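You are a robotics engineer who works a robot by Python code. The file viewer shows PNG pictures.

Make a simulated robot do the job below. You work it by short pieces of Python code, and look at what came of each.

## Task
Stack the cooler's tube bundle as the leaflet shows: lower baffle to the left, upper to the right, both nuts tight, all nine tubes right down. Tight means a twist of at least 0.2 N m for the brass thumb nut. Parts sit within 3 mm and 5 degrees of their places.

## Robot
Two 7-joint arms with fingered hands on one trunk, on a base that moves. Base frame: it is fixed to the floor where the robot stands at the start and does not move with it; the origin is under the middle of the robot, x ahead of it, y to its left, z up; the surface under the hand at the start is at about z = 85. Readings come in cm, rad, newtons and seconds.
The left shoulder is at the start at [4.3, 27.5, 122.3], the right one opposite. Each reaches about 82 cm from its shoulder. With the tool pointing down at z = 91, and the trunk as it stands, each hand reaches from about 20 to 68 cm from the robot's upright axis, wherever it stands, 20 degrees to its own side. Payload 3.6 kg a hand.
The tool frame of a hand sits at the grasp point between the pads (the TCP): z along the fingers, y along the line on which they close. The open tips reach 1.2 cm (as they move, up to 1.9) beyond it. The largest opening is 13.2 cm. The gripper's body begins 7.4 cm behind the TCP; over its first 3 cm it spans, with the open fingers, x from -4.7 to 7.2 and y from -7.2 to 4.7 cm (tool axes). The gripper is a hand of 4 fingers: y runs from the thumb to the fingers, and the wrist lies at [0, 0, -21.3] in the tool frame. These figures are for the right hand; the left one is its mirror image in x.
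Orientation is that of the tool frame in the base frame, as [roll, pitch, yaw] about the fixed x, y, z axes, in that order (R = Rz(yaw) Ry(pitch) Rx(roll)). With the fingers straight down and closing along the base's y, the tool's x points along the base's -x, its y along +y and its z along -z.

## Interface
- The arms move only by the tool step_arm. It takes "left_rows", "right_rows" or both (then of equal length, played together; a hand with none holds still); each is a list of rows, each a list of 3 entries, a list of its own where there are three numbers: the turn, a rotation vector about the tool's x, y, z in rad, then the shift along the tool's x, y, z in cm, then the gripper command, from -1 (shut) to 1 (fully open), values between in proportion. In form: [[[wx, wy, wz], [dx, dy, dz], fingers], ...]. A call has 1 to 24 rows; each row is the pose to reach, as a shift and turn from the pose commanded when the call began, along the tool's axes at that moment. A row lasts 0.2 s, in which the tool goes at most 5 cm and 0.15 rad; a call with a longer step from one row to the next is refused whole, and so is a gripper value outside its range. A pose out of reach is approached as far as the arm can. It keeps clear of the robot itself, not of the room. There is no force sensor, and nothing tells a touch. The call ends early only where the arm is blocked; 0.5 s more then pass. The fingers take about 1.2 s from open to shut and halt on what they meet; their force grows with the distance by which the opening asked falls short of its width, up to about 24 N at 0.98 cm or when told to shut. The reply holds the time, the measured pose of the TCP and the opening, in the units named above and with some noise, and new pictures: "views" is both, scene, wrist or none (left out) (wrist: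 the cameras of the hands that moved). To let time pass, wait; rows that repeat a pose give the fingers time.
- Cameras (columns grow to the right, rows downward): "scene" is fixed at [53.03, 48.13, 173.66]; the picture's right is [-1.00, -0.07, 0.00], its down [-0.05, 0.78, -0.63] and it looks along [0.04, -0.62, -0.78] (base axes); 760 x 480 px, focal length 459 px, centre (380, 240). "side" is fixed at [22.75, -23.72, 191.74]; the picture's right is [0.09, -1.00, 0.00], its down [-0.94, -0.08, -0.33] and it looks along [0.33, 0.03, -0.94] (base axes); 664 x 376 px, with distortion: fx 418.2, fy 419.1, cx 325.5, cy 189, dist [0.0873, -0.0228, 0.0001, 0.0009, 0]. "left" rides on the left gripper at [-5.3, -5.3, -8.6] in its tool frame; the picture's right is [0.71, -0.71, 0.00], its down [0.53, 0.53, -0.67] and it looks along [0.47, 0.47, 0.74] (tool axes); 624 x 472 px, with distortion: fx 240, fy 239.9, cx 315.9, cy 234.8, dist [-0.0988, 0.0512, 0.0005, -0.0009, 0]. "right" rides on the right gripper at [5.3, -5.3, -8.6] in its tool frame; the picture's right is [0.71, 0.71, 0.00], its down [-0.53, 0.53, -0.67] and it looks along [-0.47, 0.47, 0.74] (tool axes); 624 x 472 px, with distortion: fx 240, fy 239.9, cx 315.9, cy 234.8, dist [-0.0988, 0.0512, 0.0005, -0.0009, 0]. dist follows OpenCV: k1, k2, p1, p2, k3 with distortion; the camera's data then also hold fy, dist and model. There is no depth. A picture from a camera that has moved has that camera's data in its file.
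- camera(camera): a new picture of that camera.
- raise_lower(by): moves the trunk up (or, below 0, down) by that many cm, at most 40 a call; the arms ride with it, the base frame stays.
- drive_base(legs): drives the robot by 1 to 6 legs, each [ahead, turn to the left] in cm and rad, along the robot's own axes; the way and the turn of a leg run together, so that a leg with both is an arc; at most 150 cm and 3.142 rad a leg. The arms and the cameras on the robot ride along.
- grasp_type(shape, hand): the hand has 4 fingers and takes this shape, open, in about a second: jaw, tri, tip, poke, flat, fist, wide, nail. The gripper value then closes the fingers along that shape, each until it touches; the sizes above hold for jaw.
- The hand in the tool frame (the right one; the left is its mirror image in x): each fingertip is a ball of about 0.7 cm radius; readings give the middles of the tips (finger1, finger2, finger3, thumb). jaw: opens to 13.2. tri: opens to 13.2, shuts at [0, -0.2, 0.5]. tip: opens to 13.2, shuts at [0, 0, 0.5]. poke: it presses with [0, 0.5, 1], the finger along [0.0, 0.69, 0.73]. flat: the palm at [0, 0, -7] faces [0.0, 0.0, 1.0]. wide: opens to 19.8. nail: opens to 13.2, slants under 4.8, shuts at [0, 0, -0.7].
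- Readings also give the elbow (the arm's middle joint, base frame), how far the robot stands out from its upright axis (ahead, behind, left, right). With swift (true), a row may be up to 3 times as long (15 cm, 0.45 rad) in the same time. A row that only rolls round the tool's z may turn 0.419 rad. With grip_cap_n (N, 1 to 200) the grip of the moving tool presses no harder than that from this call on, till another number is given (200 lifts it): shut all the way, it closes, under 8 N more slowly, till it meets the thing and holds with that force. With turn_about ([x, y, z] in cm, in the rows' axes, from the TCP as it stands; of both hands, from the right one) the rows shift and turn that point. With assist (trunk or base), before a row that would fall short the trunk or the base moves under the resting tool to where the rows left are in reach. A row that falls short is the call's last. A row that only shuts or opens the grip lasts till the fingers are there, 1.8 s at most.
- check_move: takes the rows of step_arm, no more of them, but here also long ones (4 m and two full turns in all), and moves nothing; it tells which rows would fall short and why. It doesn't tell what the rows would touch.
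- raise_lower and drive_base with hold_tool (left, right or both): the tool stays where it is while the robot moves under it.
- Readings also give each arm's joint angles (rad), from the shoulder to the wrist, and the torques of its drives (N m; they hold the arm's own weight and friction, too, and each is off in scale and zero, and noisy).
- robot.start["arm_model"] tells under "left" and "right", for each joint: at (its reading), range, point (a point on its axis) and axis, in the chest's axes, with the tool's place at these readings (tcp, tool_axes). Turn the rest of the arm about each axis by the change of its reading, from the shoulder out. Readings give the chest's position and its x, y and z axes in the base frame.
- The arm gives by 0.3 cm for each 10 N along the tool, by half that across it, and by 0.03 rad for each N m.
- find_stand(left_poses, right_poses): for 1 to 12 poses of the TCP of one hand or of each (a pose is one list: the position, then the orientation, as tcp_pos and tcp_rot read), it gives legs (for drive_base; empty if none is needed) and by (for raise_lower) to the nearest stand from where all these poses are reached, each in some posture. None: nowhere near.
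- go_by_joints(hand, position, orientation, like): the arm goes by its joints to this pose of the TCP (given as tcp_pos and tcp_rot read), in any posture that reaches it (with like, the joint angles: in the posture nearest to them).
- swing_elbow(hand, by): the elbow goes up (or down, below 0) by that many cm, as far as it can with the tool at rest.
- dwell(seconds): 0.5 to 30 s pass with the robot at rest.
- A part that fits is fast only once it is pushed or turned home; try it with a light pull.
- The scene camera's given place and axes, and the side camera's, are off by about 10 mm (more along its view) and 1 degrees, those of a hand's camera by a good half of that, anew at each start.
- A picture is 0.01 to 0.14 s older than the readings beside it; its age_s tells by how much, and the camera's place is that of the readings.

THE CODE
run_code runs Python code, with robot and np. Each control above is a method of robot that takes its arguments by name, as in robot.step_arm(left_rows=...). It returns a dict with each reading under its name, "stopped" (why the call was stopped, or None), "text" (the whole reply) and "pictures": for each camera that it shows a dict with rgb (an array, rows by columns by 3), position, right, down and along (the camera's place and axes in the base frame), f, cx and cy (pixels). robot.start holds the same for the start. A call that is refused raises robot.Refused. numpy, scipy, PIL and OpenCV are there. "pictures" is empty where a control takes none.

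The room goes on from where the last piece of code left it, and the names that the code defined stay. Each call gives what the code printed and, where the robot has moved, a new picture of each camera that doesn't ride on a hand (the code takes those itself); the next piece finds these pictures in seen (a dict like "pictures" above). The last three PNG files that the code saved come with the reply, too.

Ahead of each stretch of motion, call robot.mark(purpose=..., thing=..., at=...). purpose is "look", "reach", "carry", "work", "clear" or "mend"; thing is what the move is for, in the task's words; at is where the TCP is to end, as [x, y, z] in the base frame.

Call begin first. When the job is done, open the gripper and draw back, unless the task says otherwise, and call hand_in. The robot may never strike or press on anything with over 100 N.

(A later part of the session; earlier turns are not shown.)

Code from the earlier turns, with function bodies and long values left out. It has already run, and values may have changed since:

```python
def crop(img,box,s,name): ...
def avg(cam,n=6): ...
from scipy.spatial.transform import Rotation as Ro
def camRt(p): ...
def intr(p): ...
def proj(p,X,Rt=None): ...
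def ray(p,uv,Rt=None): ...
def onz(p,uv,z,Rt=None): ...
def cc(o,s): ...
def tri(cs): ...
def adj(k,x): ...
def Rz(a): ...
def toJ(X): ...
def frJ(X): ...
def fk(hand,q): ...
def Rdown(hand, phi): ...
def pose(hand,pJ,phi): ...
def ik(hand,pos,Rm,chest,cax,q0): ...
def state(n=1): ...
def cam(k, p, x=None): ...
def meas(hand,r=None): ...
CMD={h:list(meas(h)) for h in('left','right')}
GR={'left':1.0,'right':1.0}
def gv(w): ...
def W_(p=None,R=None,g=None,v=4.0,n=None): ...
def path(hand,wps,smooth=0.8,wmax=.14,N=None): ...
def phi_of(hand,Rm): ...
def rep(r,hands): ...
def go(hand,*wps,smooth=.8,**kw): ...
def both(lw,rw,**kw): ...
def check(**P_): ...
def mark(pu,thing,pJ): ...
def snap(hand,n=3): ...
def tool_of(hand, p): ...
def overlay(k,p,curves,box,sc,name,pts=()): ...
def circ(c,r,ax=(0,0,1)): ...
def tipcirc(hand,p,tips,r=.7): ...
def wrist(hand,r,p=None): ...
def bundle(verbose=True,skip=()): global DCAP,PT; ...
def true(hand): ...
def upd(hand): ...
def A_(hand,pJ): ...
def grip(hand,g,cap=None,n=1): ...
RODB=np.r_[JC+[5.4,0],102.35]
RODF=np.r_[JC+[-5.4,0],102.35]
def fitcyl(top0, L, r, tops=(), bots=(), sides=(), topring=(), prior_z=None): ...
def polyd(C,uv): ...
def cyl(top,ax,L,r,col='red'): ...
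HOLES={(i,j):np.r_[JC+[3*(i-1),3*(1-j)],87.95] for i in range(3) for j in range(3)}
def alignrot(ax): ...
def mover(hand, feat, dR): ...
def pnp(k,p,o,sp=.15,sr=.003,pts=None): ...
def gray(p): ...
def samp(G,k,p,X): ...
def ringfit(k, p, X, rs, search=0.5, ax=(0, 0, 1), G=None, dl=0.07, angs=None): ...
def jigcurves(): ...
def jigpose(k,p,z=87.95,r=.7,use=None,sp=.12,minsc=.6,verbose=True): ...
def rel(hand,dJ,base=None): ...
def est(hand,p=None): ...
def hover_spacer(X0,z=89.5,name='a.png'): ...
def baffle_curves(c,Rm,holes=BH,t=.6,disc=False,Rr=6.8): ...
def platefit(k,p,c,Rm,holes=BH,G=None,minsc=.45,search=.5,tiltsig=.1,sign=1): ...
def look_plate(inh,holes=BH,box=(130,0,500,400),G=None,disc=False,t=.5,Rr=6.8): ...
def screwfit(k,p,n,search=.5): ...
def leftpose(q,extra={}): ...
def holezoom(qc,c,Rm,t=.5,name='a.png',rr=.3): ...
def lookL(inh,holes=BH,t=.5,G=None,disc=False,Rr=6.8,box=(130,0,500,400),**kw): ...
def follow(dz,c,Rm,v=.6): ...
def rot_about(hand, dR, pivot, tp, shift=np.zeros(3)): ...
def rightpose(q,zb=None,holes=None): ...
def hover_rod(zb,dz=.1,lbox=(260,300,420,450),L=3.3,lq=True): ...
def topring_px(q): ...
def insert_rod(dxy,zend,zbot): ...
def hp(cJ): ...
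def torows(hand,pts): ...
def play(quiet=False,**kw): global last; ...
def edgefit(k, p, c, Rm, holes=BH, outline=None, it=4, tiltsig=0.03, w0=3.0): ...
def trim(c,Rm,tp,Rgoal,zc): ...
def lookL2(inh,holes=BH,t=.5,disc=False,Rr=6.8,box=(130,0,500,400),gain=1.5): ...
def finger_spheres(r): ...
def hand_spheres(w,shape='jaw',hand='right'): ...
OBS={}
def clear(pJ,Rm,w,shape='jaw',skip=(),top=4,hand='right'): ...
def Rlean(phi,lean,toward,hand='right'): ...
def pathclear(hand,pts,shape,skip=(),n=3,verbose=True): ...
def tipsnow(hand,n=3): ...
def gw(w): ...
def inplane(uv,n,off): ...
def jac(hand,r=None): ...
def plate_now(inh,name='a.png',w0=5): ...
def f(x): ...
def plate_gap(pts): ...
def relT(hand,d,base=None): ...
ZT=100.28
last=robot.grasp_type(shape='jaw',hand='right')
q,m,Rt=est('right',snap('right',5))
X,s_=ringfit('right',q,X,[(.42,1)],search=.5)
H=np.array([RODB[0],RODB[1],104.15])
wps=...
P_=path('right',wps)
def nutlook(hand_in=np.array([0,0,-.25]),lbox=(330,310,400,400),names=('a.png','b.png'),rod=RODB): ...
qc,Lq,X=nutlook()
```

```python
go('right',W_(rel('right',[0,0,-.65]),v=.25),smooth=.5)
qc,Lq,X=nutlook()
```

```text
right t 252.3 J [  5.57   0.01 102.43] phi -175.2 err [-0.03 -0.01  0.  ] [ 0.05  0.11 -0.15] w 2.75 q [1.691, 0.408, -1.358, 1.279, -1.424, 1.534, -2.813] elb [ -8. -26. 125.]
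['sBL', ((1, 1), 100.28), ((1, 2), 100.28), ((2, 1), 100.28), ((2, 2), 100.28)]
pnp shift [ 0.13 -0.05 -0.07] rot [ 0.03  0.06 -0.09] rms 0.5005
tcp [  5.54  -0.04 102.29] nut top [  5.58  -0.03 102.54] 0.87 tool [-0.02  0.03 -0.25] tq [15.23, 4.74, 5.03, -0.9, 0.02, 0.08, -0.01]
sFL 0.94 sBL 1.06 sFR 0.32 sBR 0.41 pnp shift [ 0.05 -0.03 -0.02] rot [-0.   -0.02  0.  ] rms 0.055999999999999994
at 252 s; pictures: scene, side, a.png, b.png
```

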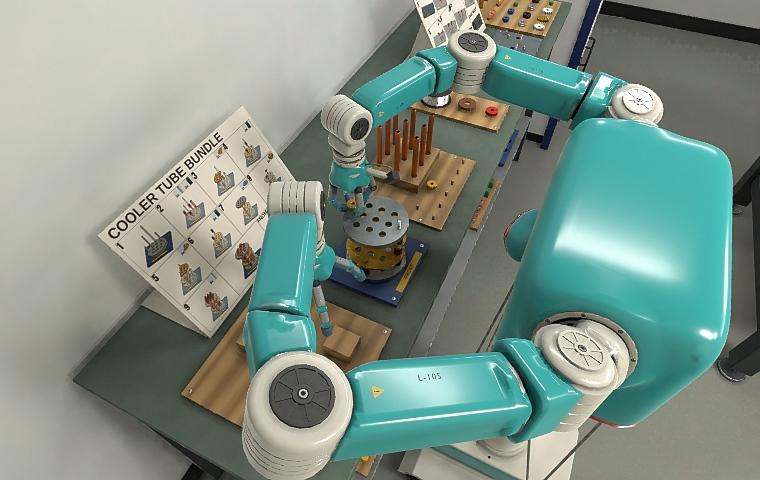

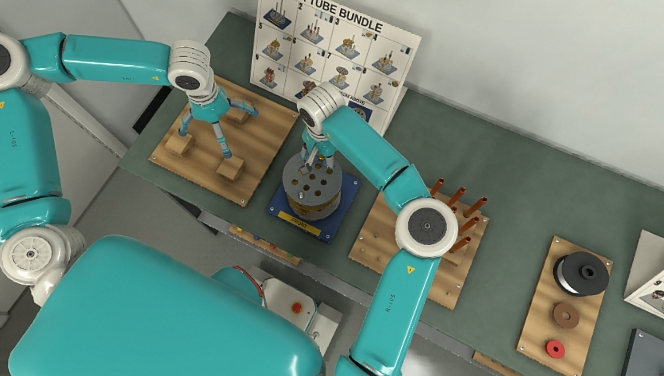

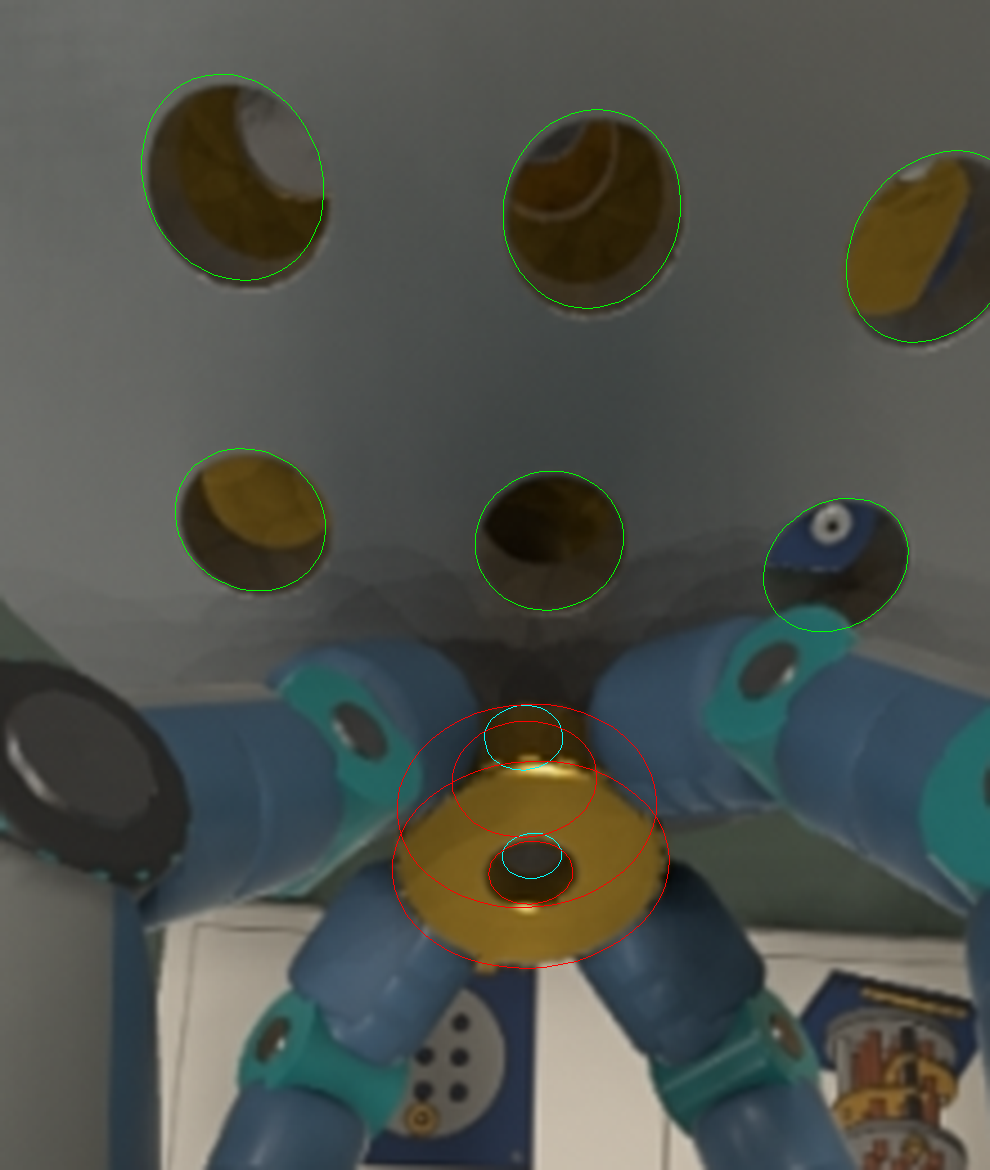

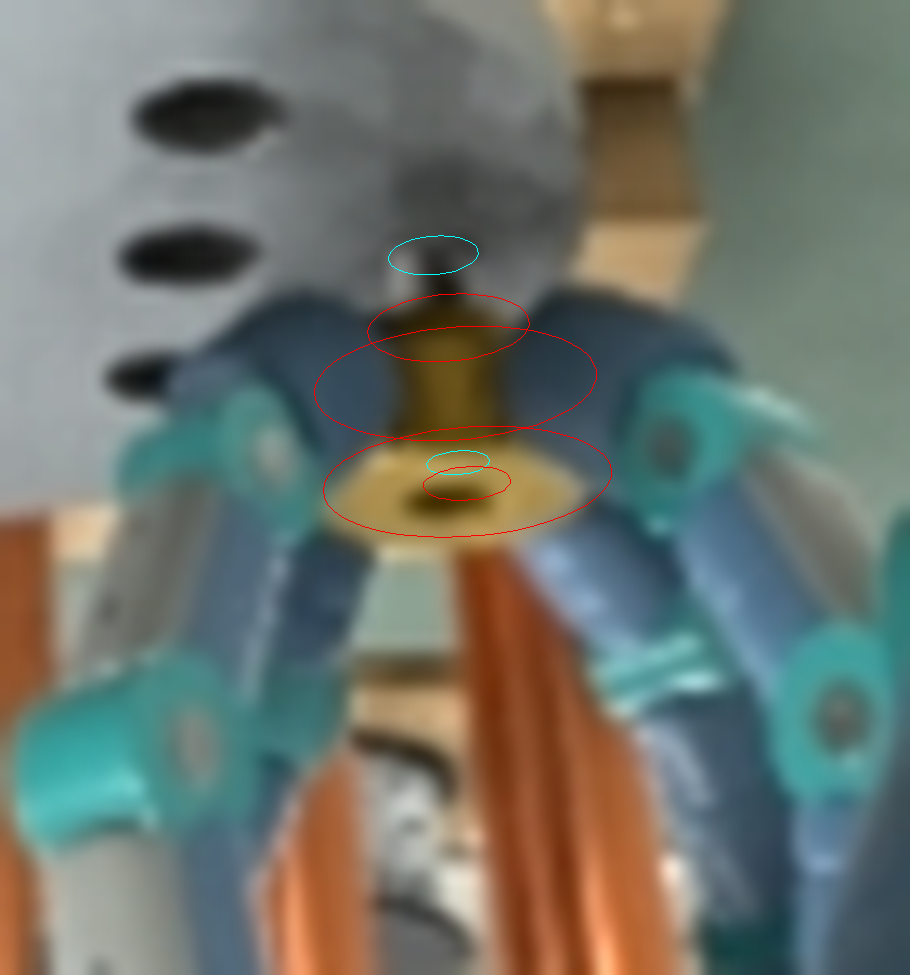

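```python
go('right',W_(rel('right',[0,0,-.65]),v=.25),smooth=.5)
qc,Lq,X=nutlook()
```

```text
right t 253.3 J [  5.64   0.06 102.05] phi -175.2 err [0.04 0.04 0.27] [ 0.11 -0.01 -0.15] w 2.74 q [1.684, 0.407, -1.361, 1.283, -1.431, 1.525, -2.812] elb [ -8. -26. 124.]
['sBL', 'wBL', ((1, 1), 100.28), ((1, 2), 100.28), ((2, 2), 100.28)]
pnp shift [ 0.07 -0.04 -0.03] rot [-0.02  0.08 -0.12] rms 0.427
tcp [  5.56  -0.01 101.89] nut top [  5.68   0.02 102.14] 0.71 tool [-0.07  0.1  -0.25] tq [12.66, 4.18, 3.31, -0.13, 0.34, 0.42, 0.02]
sFL 0.95 sBL 1.1 sFR 0.34 sBR 0.36 pnp shift [ 0.05 -0.04 -0.02] rot [-0.01 -0.02  0.01] rms 0.055999999999999994
at 253 s; pictures: scene, side, a.png, b.png
```

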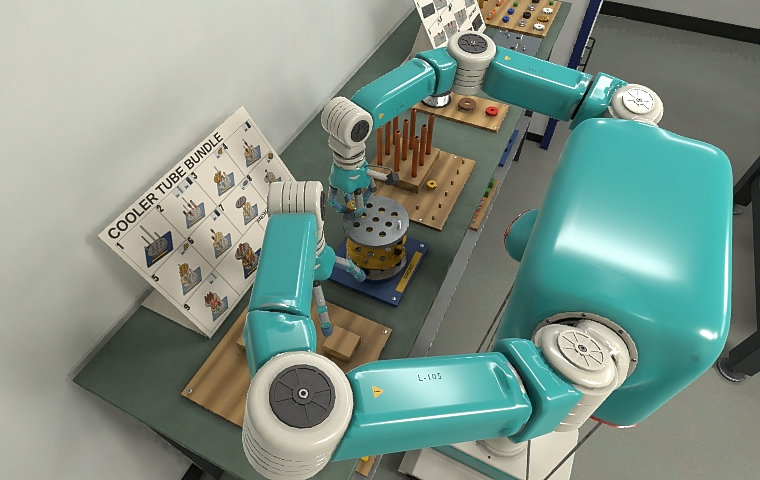

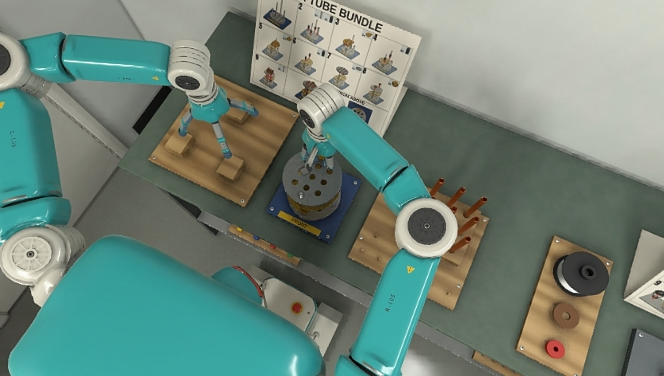

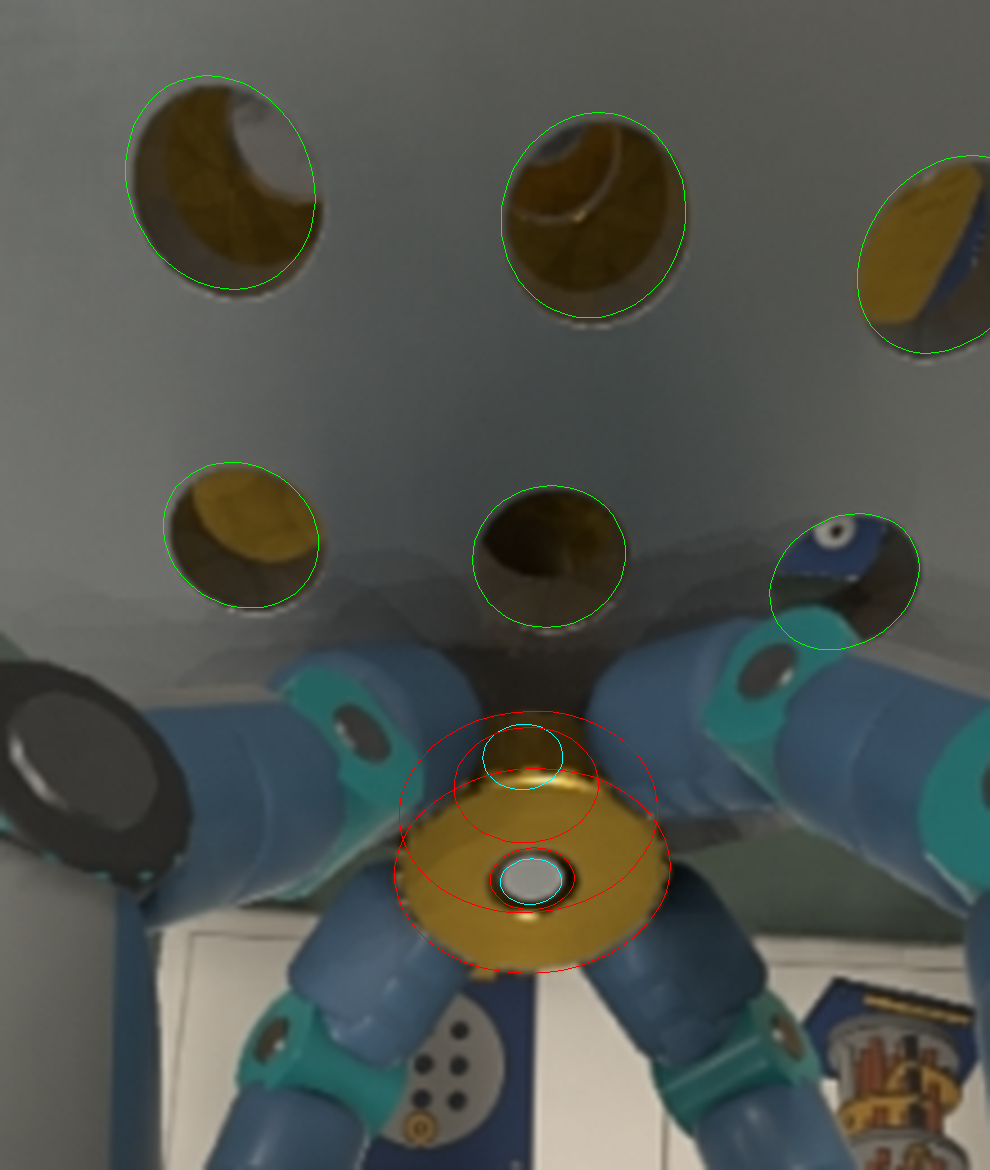

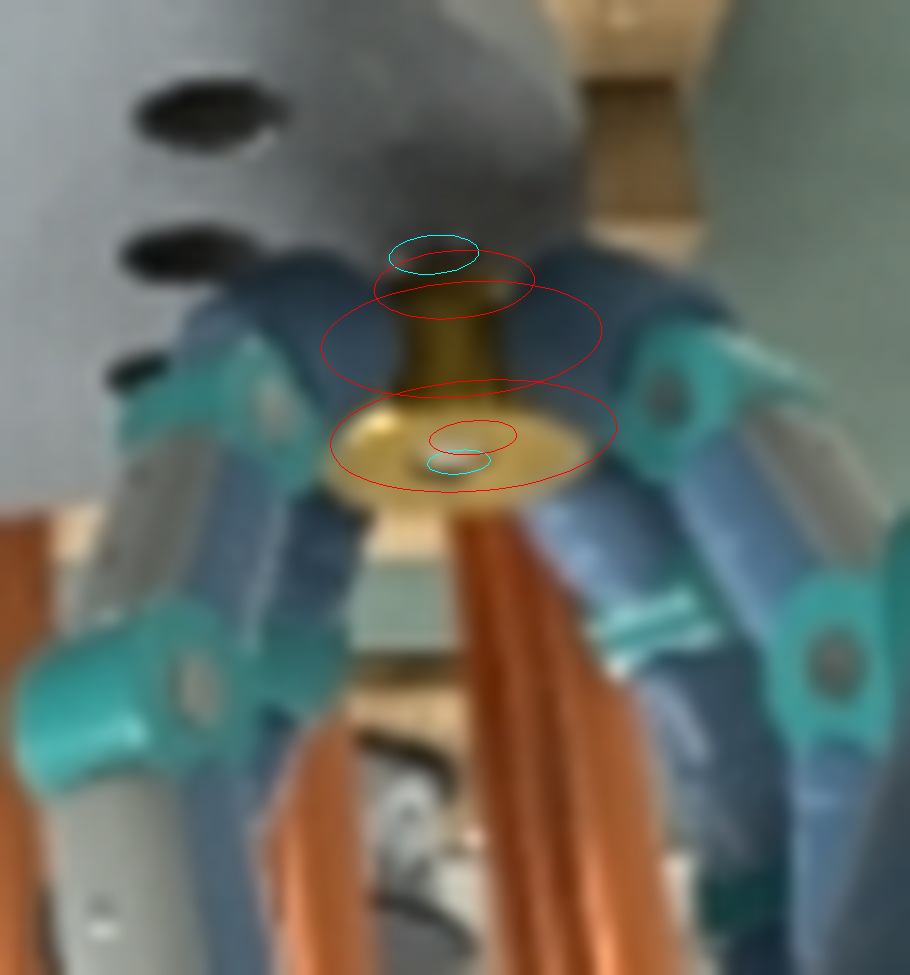

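```python
def roll_rows(hand,ang,g=None,step=.41,p=None):
    n=int(np.ceil(abs(ang)/step)); p0,R0_=CMD[hand]; p0=p0 if p is None else p; g=GR[hand] if g is None else g
    return [(p0,R0_@Ro.from_rotvec([0,0,ang*(i+1)/n]).as_matrix(),g) for i in range(n)]
mark('work','first brass thumb nut: screw it down',[RODB[0],RODB[1],101.5])
play(right=roll_rows('right',5.65))
print(last['right_joint torques'],last['right_fingertips'],last['text'].split('right joints allow')[-1][:60] if 'right joints allow' in last['text'] else '')
qc,Lq,X=nutlook()
```

```text
right t 256.5 J [  5.66   0.05 101.91] phi -138.7 err [0.06 0.03 0.13] [0.04 0.11 0.01] w 2.78 q [1.937, 0.403, -1.778, 1.278, -1.056, 1.244, 2.738] elb [ -9. -24. 131.]
[12.65, 4.48, 3.66, -2.05, 0.37, -0.14, 0.05] [[1.62, 0.04, 0.27], [-0.05, 1.61, 0.37], [-1.63, 0.01, 0.27], [-0.05, -1.77, 0.36]]  a turn about the tool's z of: [0.524, -5.76]
trunk travel l
['sBR', 'wBL', ((0, 0), 100.28), ((0, 1), 100.28), ((1, 0), 100.28), ((1, 1), 100.28), ((1, 2), 100.28)]
pnp shift [ 0.02  0.05 -0.03] rot [-0.06  0.07 -0.27] rms 0.511
tcp [  5.54   0.01 101.77] nut top [  5.7    0.16 102.02] 0.61 tool [-0.14  0.16 -0.25] tq [12.65, 4.48, 3.66, -2.05, 0.37, -0.14, 0.05]
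sFL 1.03 sBL 1.04 sFR 0.39 sBR 0.38 pnp shift [ 0.05 -0.03 -0.03] rot [ 0.   -0.01  0.01] rms 0.0525
at 256 s; pictures: scene, side, a.png, b.png
```

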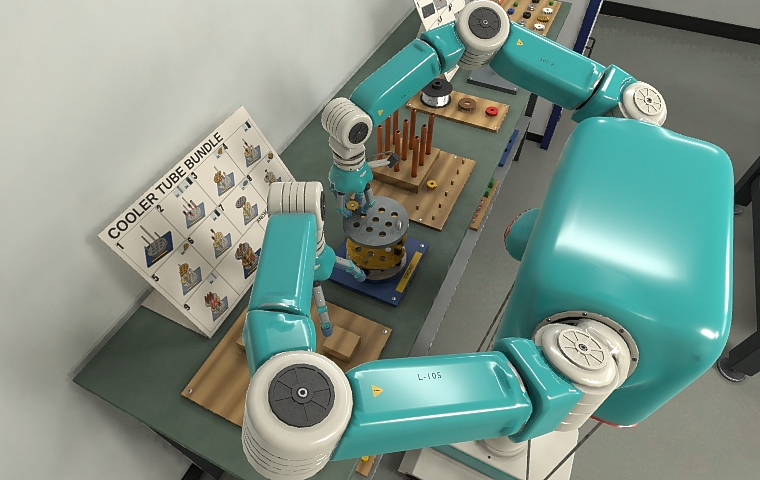

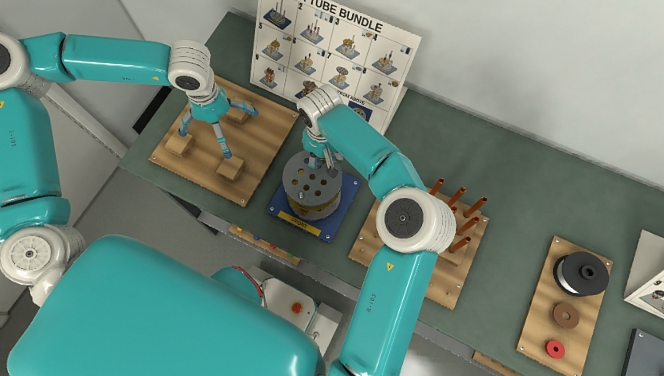

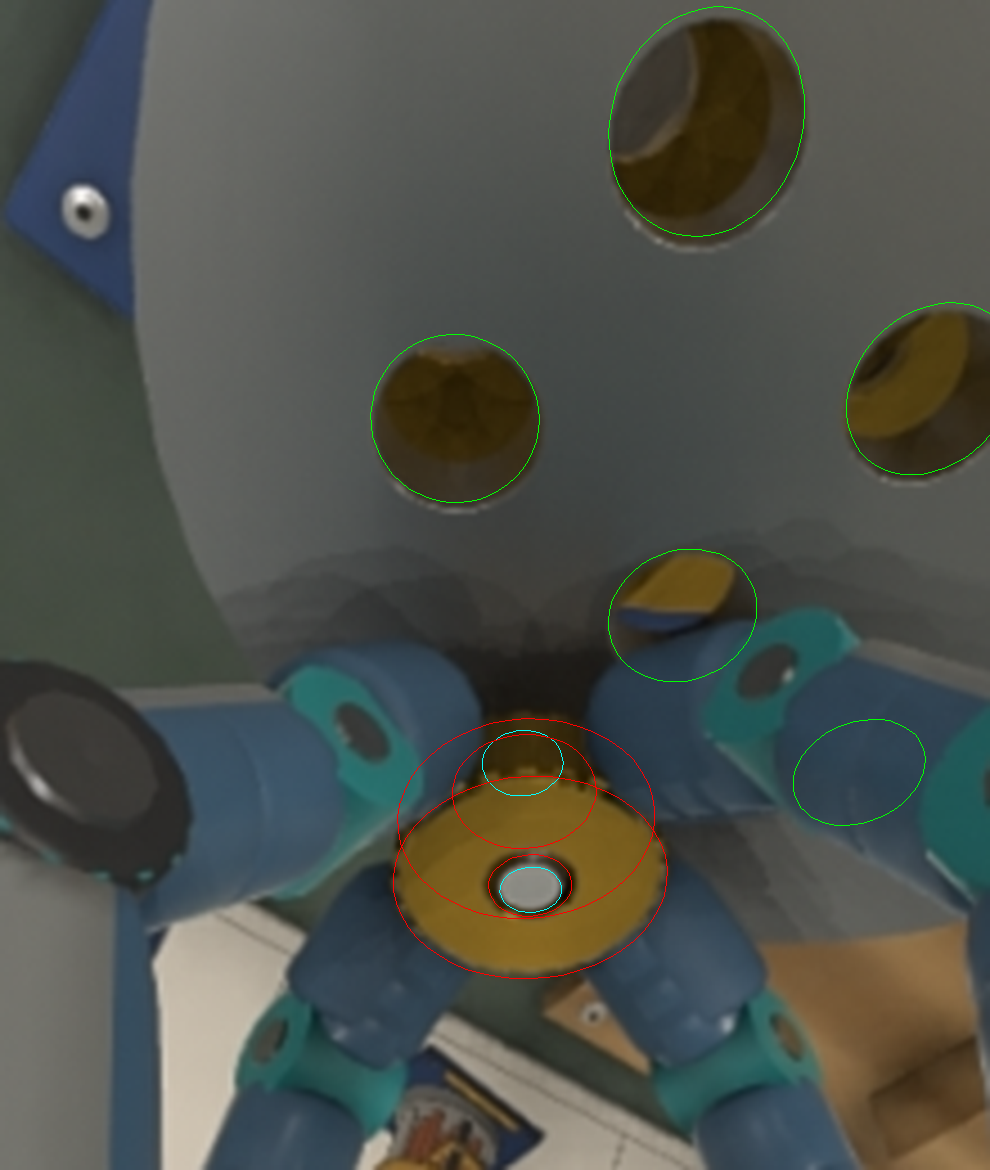

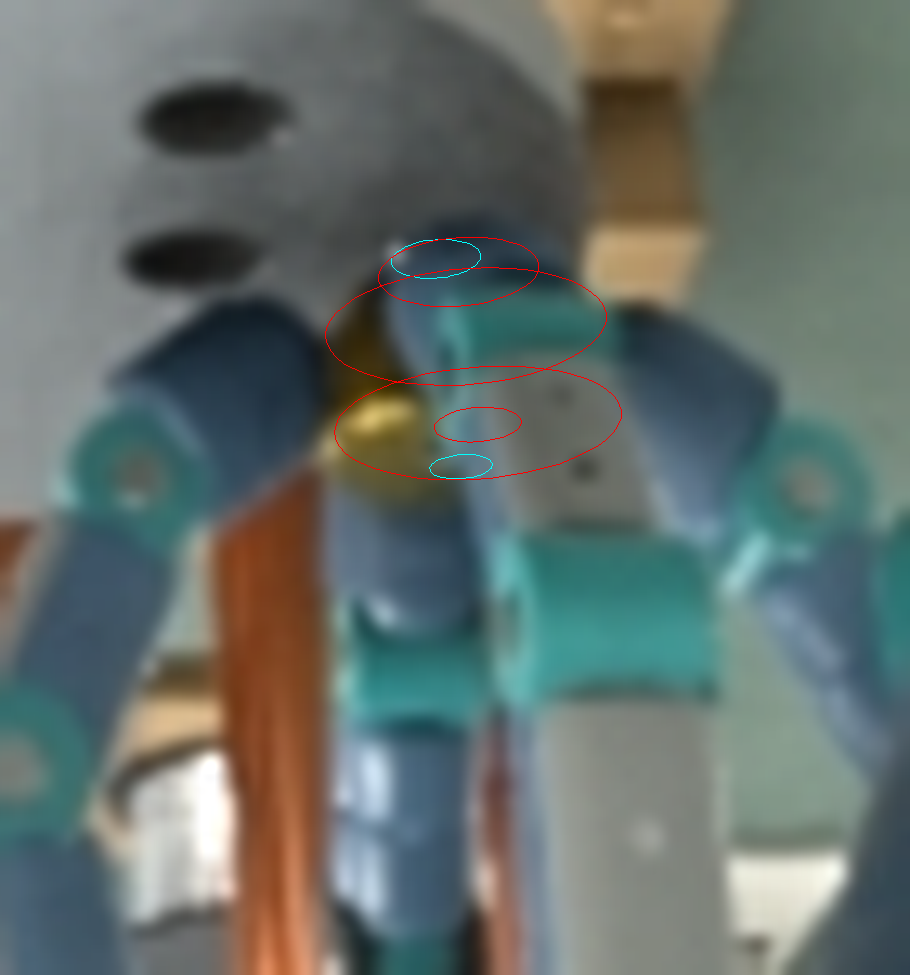

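```python
def nutheight(rod=RODB,name='a.png',hand='right',guess=0.05):
    q,m,Rt=est(hand,snap(hand,6)); tipJ=frJ(rod)
    tip,s1=ringfit(hand,q,tipJ,[(.3,-1)],search=.35,dl=.05)
    ho,s2=ringfit(hand,q,tip-[0,0,guess],[(1.36,-1)],search=.35,dl=.09)
    cpos=cam(hand,q)[1]; h=cpos-tip; hor=np.linalg.norm(h[:2]); e=h[:2]/hor
    # the nut's centre lies on the rod's axis: slide it along its ray
    off=(ho-tip)[:2]@e; s=off/(hor-off); z=ho[2]-(cpos[2]-ho[2])*s
    print('tip',toJ(tip),round(s1,2),'nut ring',round(s2,2),'rod stands out %.3f'%(tip[2]-z),'side %.3f'%np.cross(e,(ho-tip)[:2]),'nut top in tool %.2f'%(m[2]-z))
    u0=proj(q,tip,cam(hand,q))[0].round().astype(int); q2=dict(q); q2['rgb']=np.clip(q['rgb']*1.4,0,255).astype(np.uint8)
    if name: overlay(hand,q2,[(circ(tip,.3),'cyan'),(circ(ho,1.36),'red')],(u0[0]-45,u0[1]-50,u0[0]+45,u0[1]+35),10,name)
    return tip[2]-z
nutheight()
```

```text
tip [  5.49  -0.04 102.35] 0.94 nut ring 0.32 rod stands out 0.046 side -0.052 nut top in tool -0.49
at 256 s; pictures: a.png
```

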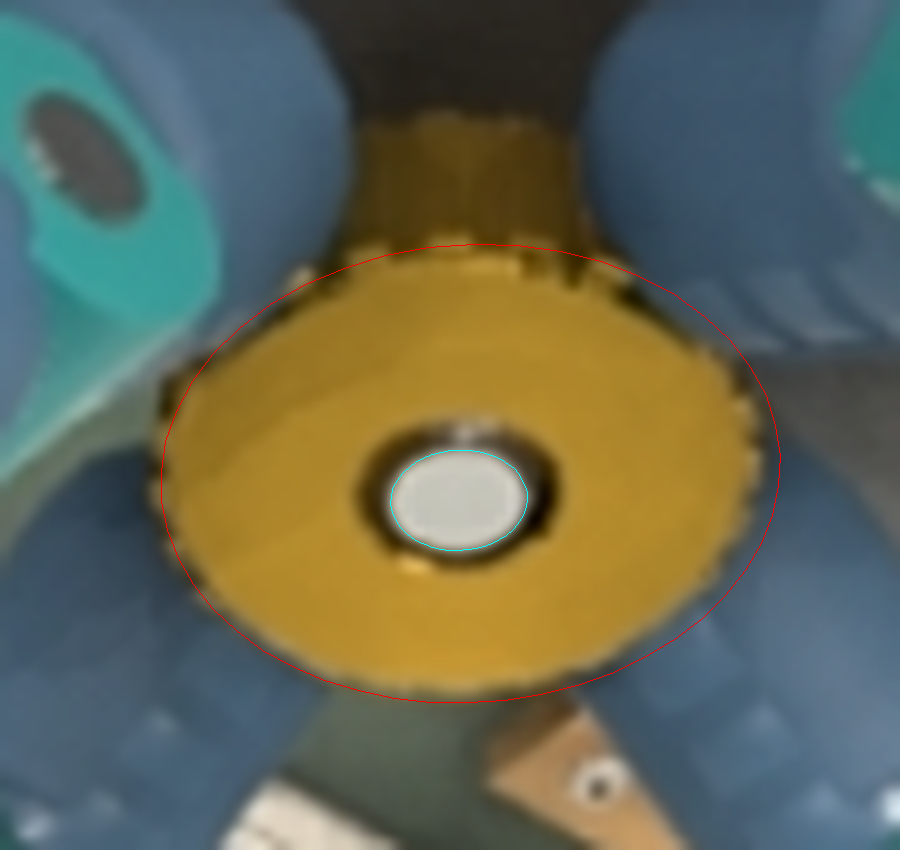

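```python
def stroke(dz_regrip,push,w=2.15,ang=5.65,fwd=None,wo=3.55):
    h='right'; p0,R0_=CMD[h]; p1=rel(h,[0,0,dz_regrip]); rows=[(p0,R0_,gv(wo)),(p1,R0_,gv(wo))] if abs(dz_regrip)>.02 else [(p0,R0_,gv(wo))]
    if abs(dz_regrip)<=.02: p1=p0
    back=roll_rows(h,-ang,gv(wo),p=p1); rows+=back; Rb=back[-1][1]
    rows+=[(p1,Rb,gv(w))]
    if abs(push)>.02: rows+=[(rel(h,[0,0,-push],p1),Rb,gv(w))]
    play(right=rows,quiet=True); t0=last['right_joint torques']; w0=last['right_gripper_width']
    if fwd!=0:
        play(right=roll_rows(h,ang if fwd is None else fwd))
    print('tq',t0,'->',last['right_joint torques'],'w',w0,last['right_fingertips'])
stroke(.35,.25)
nutheight()
```

```text
right t 265.1 J [  5.62   0.03 101.94] phi -138.7 err [0.02 0.01 0.06] [-0.22 -0.16  0.01] w 2.45 q [1.925, 0.41, -1.751, 1.286, -1.084, 1.264, 2.754] elb [ -9. -24. 131.]
tq [13.73, 4.42, 3.96, -0.95, -0.05, 0.03, 0.0] -> [15.35, 4.81, 4.78, -3.02, 0.19, 0.09, 0.05] w 2.46 [[1.55, 0.0, 0.49], [-0.03, 1.67, 0.41], [-1.72, 0.05, 0.39], [0.04, -1.67, 0.53]]
tip [  5.62   0.02 102.35] 0.74 nut ring 0.28 rod stands out 0.273 side -0.026 nut top in tool -0.23
at 265 s; pictures: scene, side, a.png
```

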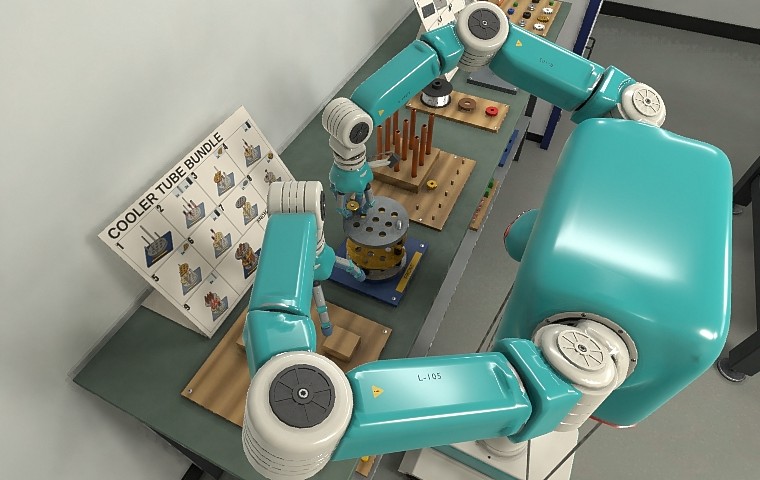

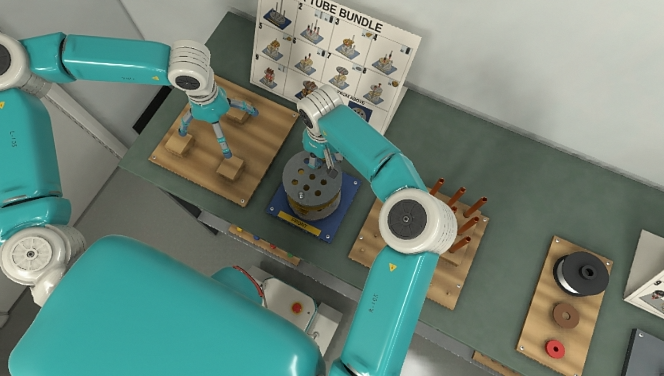

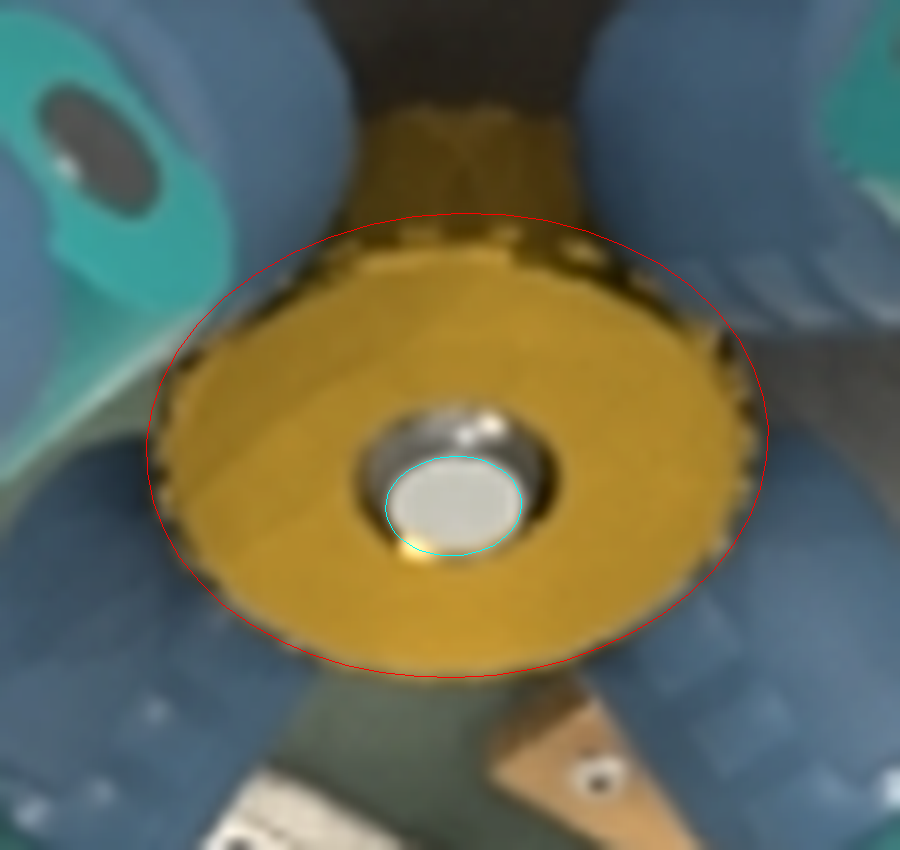

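```python
def nutheight(rod=RODB,name='a.png',hand='right',guess=0.2):
    q,m,Rt=est(hand,snap(hand,6)); tipJ=frJ(rod)
    tip,s1=ringfit(hand,q,tipJ,[(.3,-1)],search=.35,dl=.05)
    rgb=q['rgb'].astype(float); G=(rgb[...,0]-rgb[...,2])/60
    ho,s2=ringfit(hand,q,tip-[0,0,guess],[(1.29,-1)],search=.35,dl=.07,G=G)
    cpos=cam(hand,q)[1]; h=cpos-tip; hor=np.linalg.norm(h[:2]); e=h[:2]/hor
    off=(ho-tip)[:2]@e; s=off/(hor-off); z=ho[2]-(cpos[2]-ho[2])*s
    print('tip',toJ(tip),round(s1,2),'nut ring',round(s2,2),'rod stands out %.3f'%(tip[2]-z),'side %.3f'%(e[0]*(ho-tip)[1]-e[1]*(ho-tip)[0]),'nut top in tool %.2f'%(m[2]-z))
    u0=proj(q,tip,cam(hand,q))[0].round().astype(int); q2=dict(q); q2['rgb']=np.clip(q['rgb']*1.4,0,255).astype(np.uint8)
    if name: overlay(hand,q2,[(circ(tip,.3),'cyan'),(circ(ho,1.29),'red')],(u0[0]-45,u0[1]-55,u0[0]+45,u0[1]+35),8,name)
    return tip[2]-z
h0=nutheight(name=None)
for i in range(2):
    stroke(0.0 if i==0 else -.1,0,w=2.3)
    h1=nutheight(name='ab'[i]+'.png',guess=h0+.11)
    if last['right_joint torques'][6]>.14 or h1-h0<.06: break
    h0=h1
```

```text
tip [  5.62   0.02 102.35] 0.74 nut ring 0.92 rod stands out 0.191 side 0.003 nut top in tool -0.31
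right t 273.5 J [  5.52   0.09 101.68] phi -138.9 err [-0.08  0.07 -0.2 ] [ 0.02 -0.23 -0.22] w 2.72 q [1.918, 0.412, -1.744, 1.29, -1.096, 1.264, 2.761] elb [ -9. -24. 131.]
tq [16.12, 5.14, 5.51, -0.57, 0.28, 0.21, 0.0] -> [15.43, 6.91, 3.83, -2.82, 0.12, 0.77, 0.04] w 2.73 [[1.67, -0.02, 0.41], [0.04, 1.73, 0.46], [-1.74, 0.02, 0.37], [0.03, -1.68, 0.4]]
tip [  5.5    0.1  102.35] 0.69 nut ring 0.92 rod stands out 0.317 side 0.003 nut top in tool -0.30
right t 282.1 J [  5.58  -0.04 101.64] phi -138.7 err [-0.02 -0.06 -0.14] [ 0.08 -0.12  0.01] w 2.55 q [1.915, 0.408, -1.747, 1.286, -1.093, 1.258, 2.756] elb [ -9. -24. 131.]
tq [15.51, 4.57, 5.11, -0.8, 0.1, 0.15, 0.03] -> [14.65, 5.01, 4.72, -2.42, 0.45, 0.21, -0.03] w 2.6 [[1.67, -0.02, 0.41], [0.03, 1.77, 0.32], [-1.72, -0.04, 0.4], [-0.1, -1.76, 0.53]]
tip [  5.55  -0.02 102.35] 0.6 nut ring 0.9 rod stands out 0.428 side 0.009 nut top in tool -0.27
at 282 s; pictures: scene, side, a.png, b.png
```

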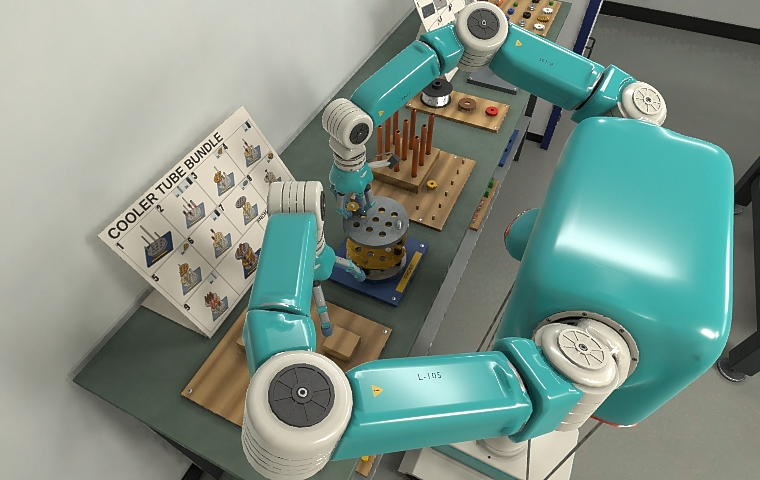

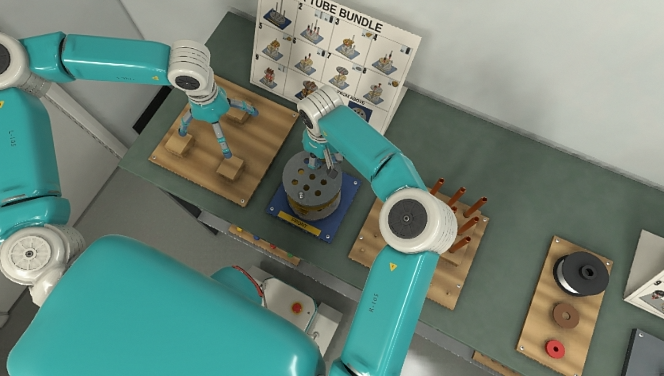

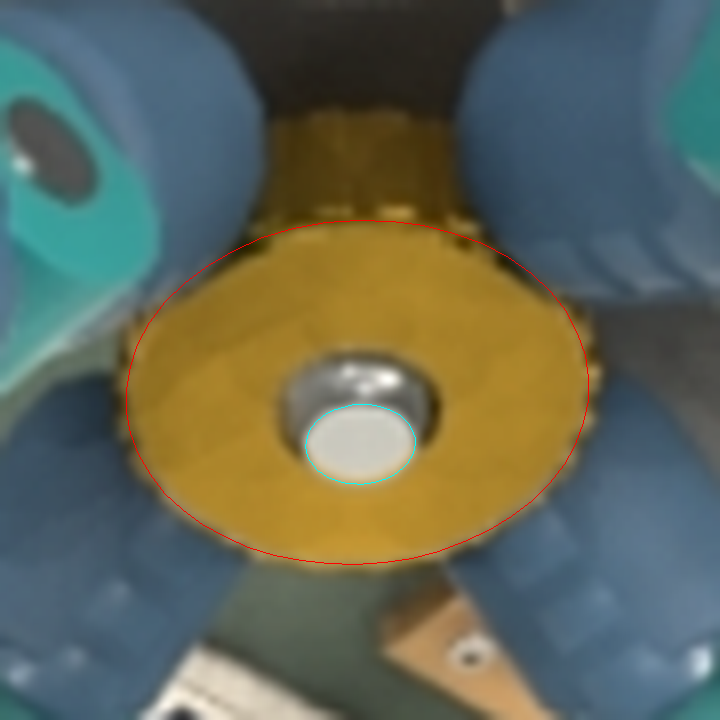

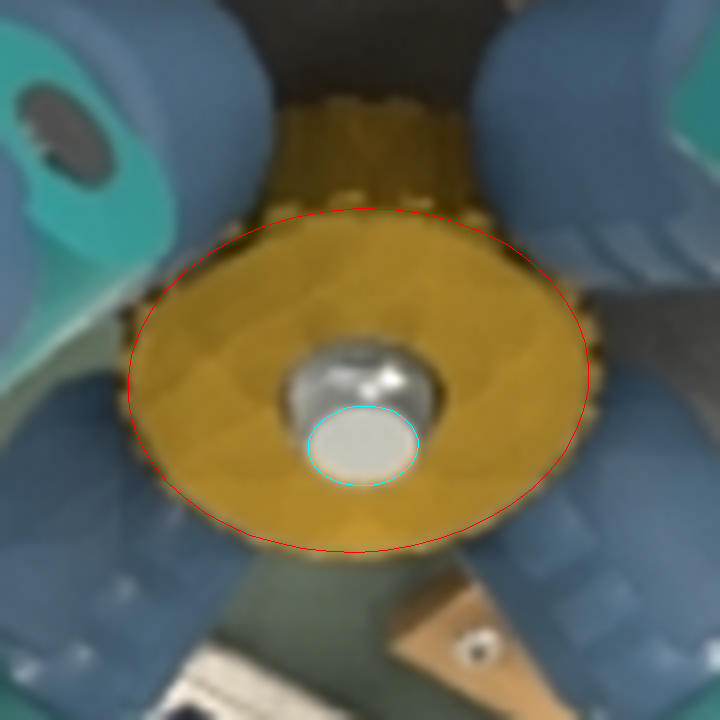

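```python
h0=h1
stroke(-.08,0,w=2.3)
h1=nutheight(guess=h0+.11)
```

```text
right t 290.7 J [  5.72   0.07 101.77] phi -138.6 err [0.12 0.05 0.07] [0.15 0.05 0.12] w 2.48 q [1.909, 0.41, -1.728, 1.279, -1.105, 1.278, 2.754] elb [ -9. -24. 130.]
tq [15.65, 4.65, 5.12, -0.76, 0.37, 0.33, -0.03] -> [14.65, 4.57, 3.99, -2.62, 0.34, 0.11, 0.14] w 2.49 [[1.76, 0.0, 0.48], [-0.05, 1.69, 0.32], [-1.76, -0.06, 0.51], [-0.04, -1.83, 0.47]]
tip [  5.53   0.06 102.35] 0.66 nut ring 0.9 rod stands out 0.486 side 0.011 nut top in tool -0.19
at 291 s; pictures: scene, side, a.png
```

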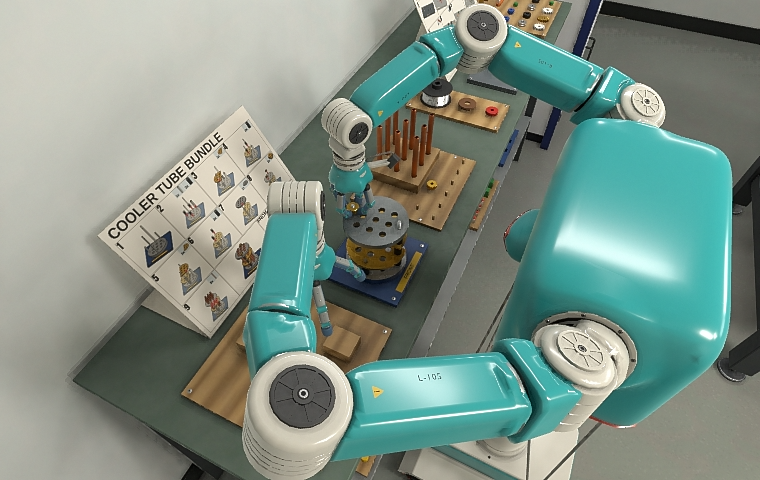

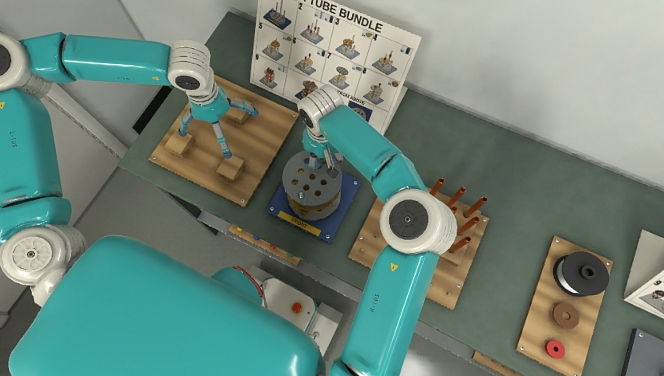

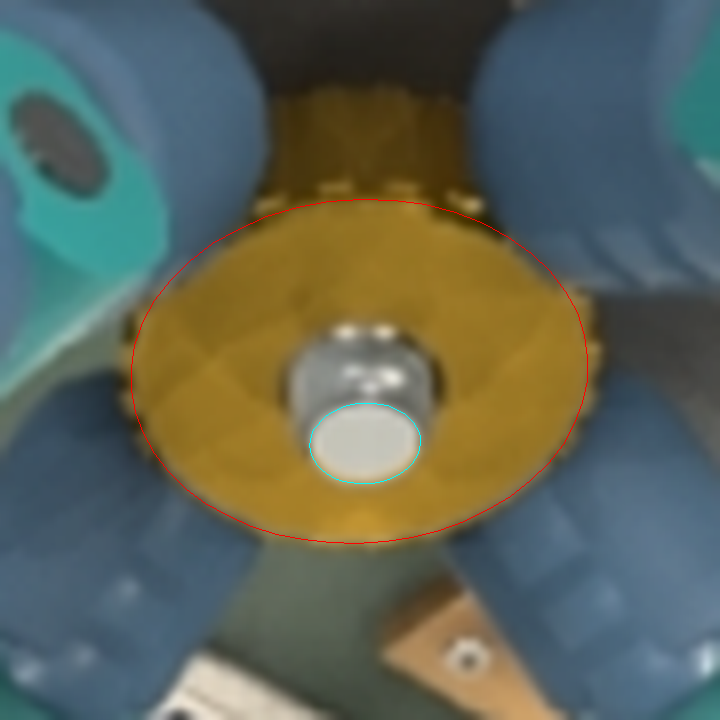

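```python
mark('work','first brass thumb nut: tighten',[RODB[0],RODB[1],101.6])
stroke(-.06,0,w=1.6,ang=2.0,fwd=0)
nutheight(guess=.48,name='a.png')
for i in range(3):
    play(right=roll_rows('right',.25,step=.13),quiet=True)
    print(i,'tq7',last['right_joint torques'][6],'w',last['right_gripper_width'],'lag deg',np.degrees(Ro.from_matrix(CMD['right'][1].T@meas('right')[1]).as_rotvec()[2]).round(2),last['right_fingertips'])
    if last['right_joint torques'][6]>.38: break
nutheight(guess=.48,name='b.png')
```

```text
tq [15.18, 5.74, 4.69, -1.94, -0.37, -0.13, 0.05] -> [15.18, 5.74, 4.69, -1.94, -0.37, -0.13, 0.05] w 2.24 [[1.72, -0.03, 0.55], [-0.03, 1.6, 0.55], [-1.6, 0.04, 0.5], [-0.04, -1.83, 0.47]]
tip [  5.69  -0.01 102.35] 0.53 nut ring 0.93 rod stands out 0.408 side -0.081 nut top in tool -0.38
0 tq7 0.08 w 2.27 lag deg -0.48 [[1.56, 0.05, 0.41], [0.0, 1.47, 0.44], [-1.6, 0.04, 0.5], [0.03, -1.71, 0.43]]
1 tq7 0.23 w 2.28 lag deg -0.19 [[1.56, 0.05, 0.41], [0.0, 1.47, 0.44], [-1.6, 0.04, 0.5], [0.03, -1.71, 0.43]]
2 tq7 0.33 w 2.35 lag deg -0.59 [[1.56, 0.05, 0.41], [-0.01, 1.59, 0.33], [-1.6, 0.04, 0.5], [0.03, -1.71, 0.43]]
tip [  5.51  -0.01 102.35] 0.54 nut ring 0.9 rod stands out 0.557 side -0.016 nut top in tool -0.23
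at 297 s; pictures: scene, side, a.png, b.png
```

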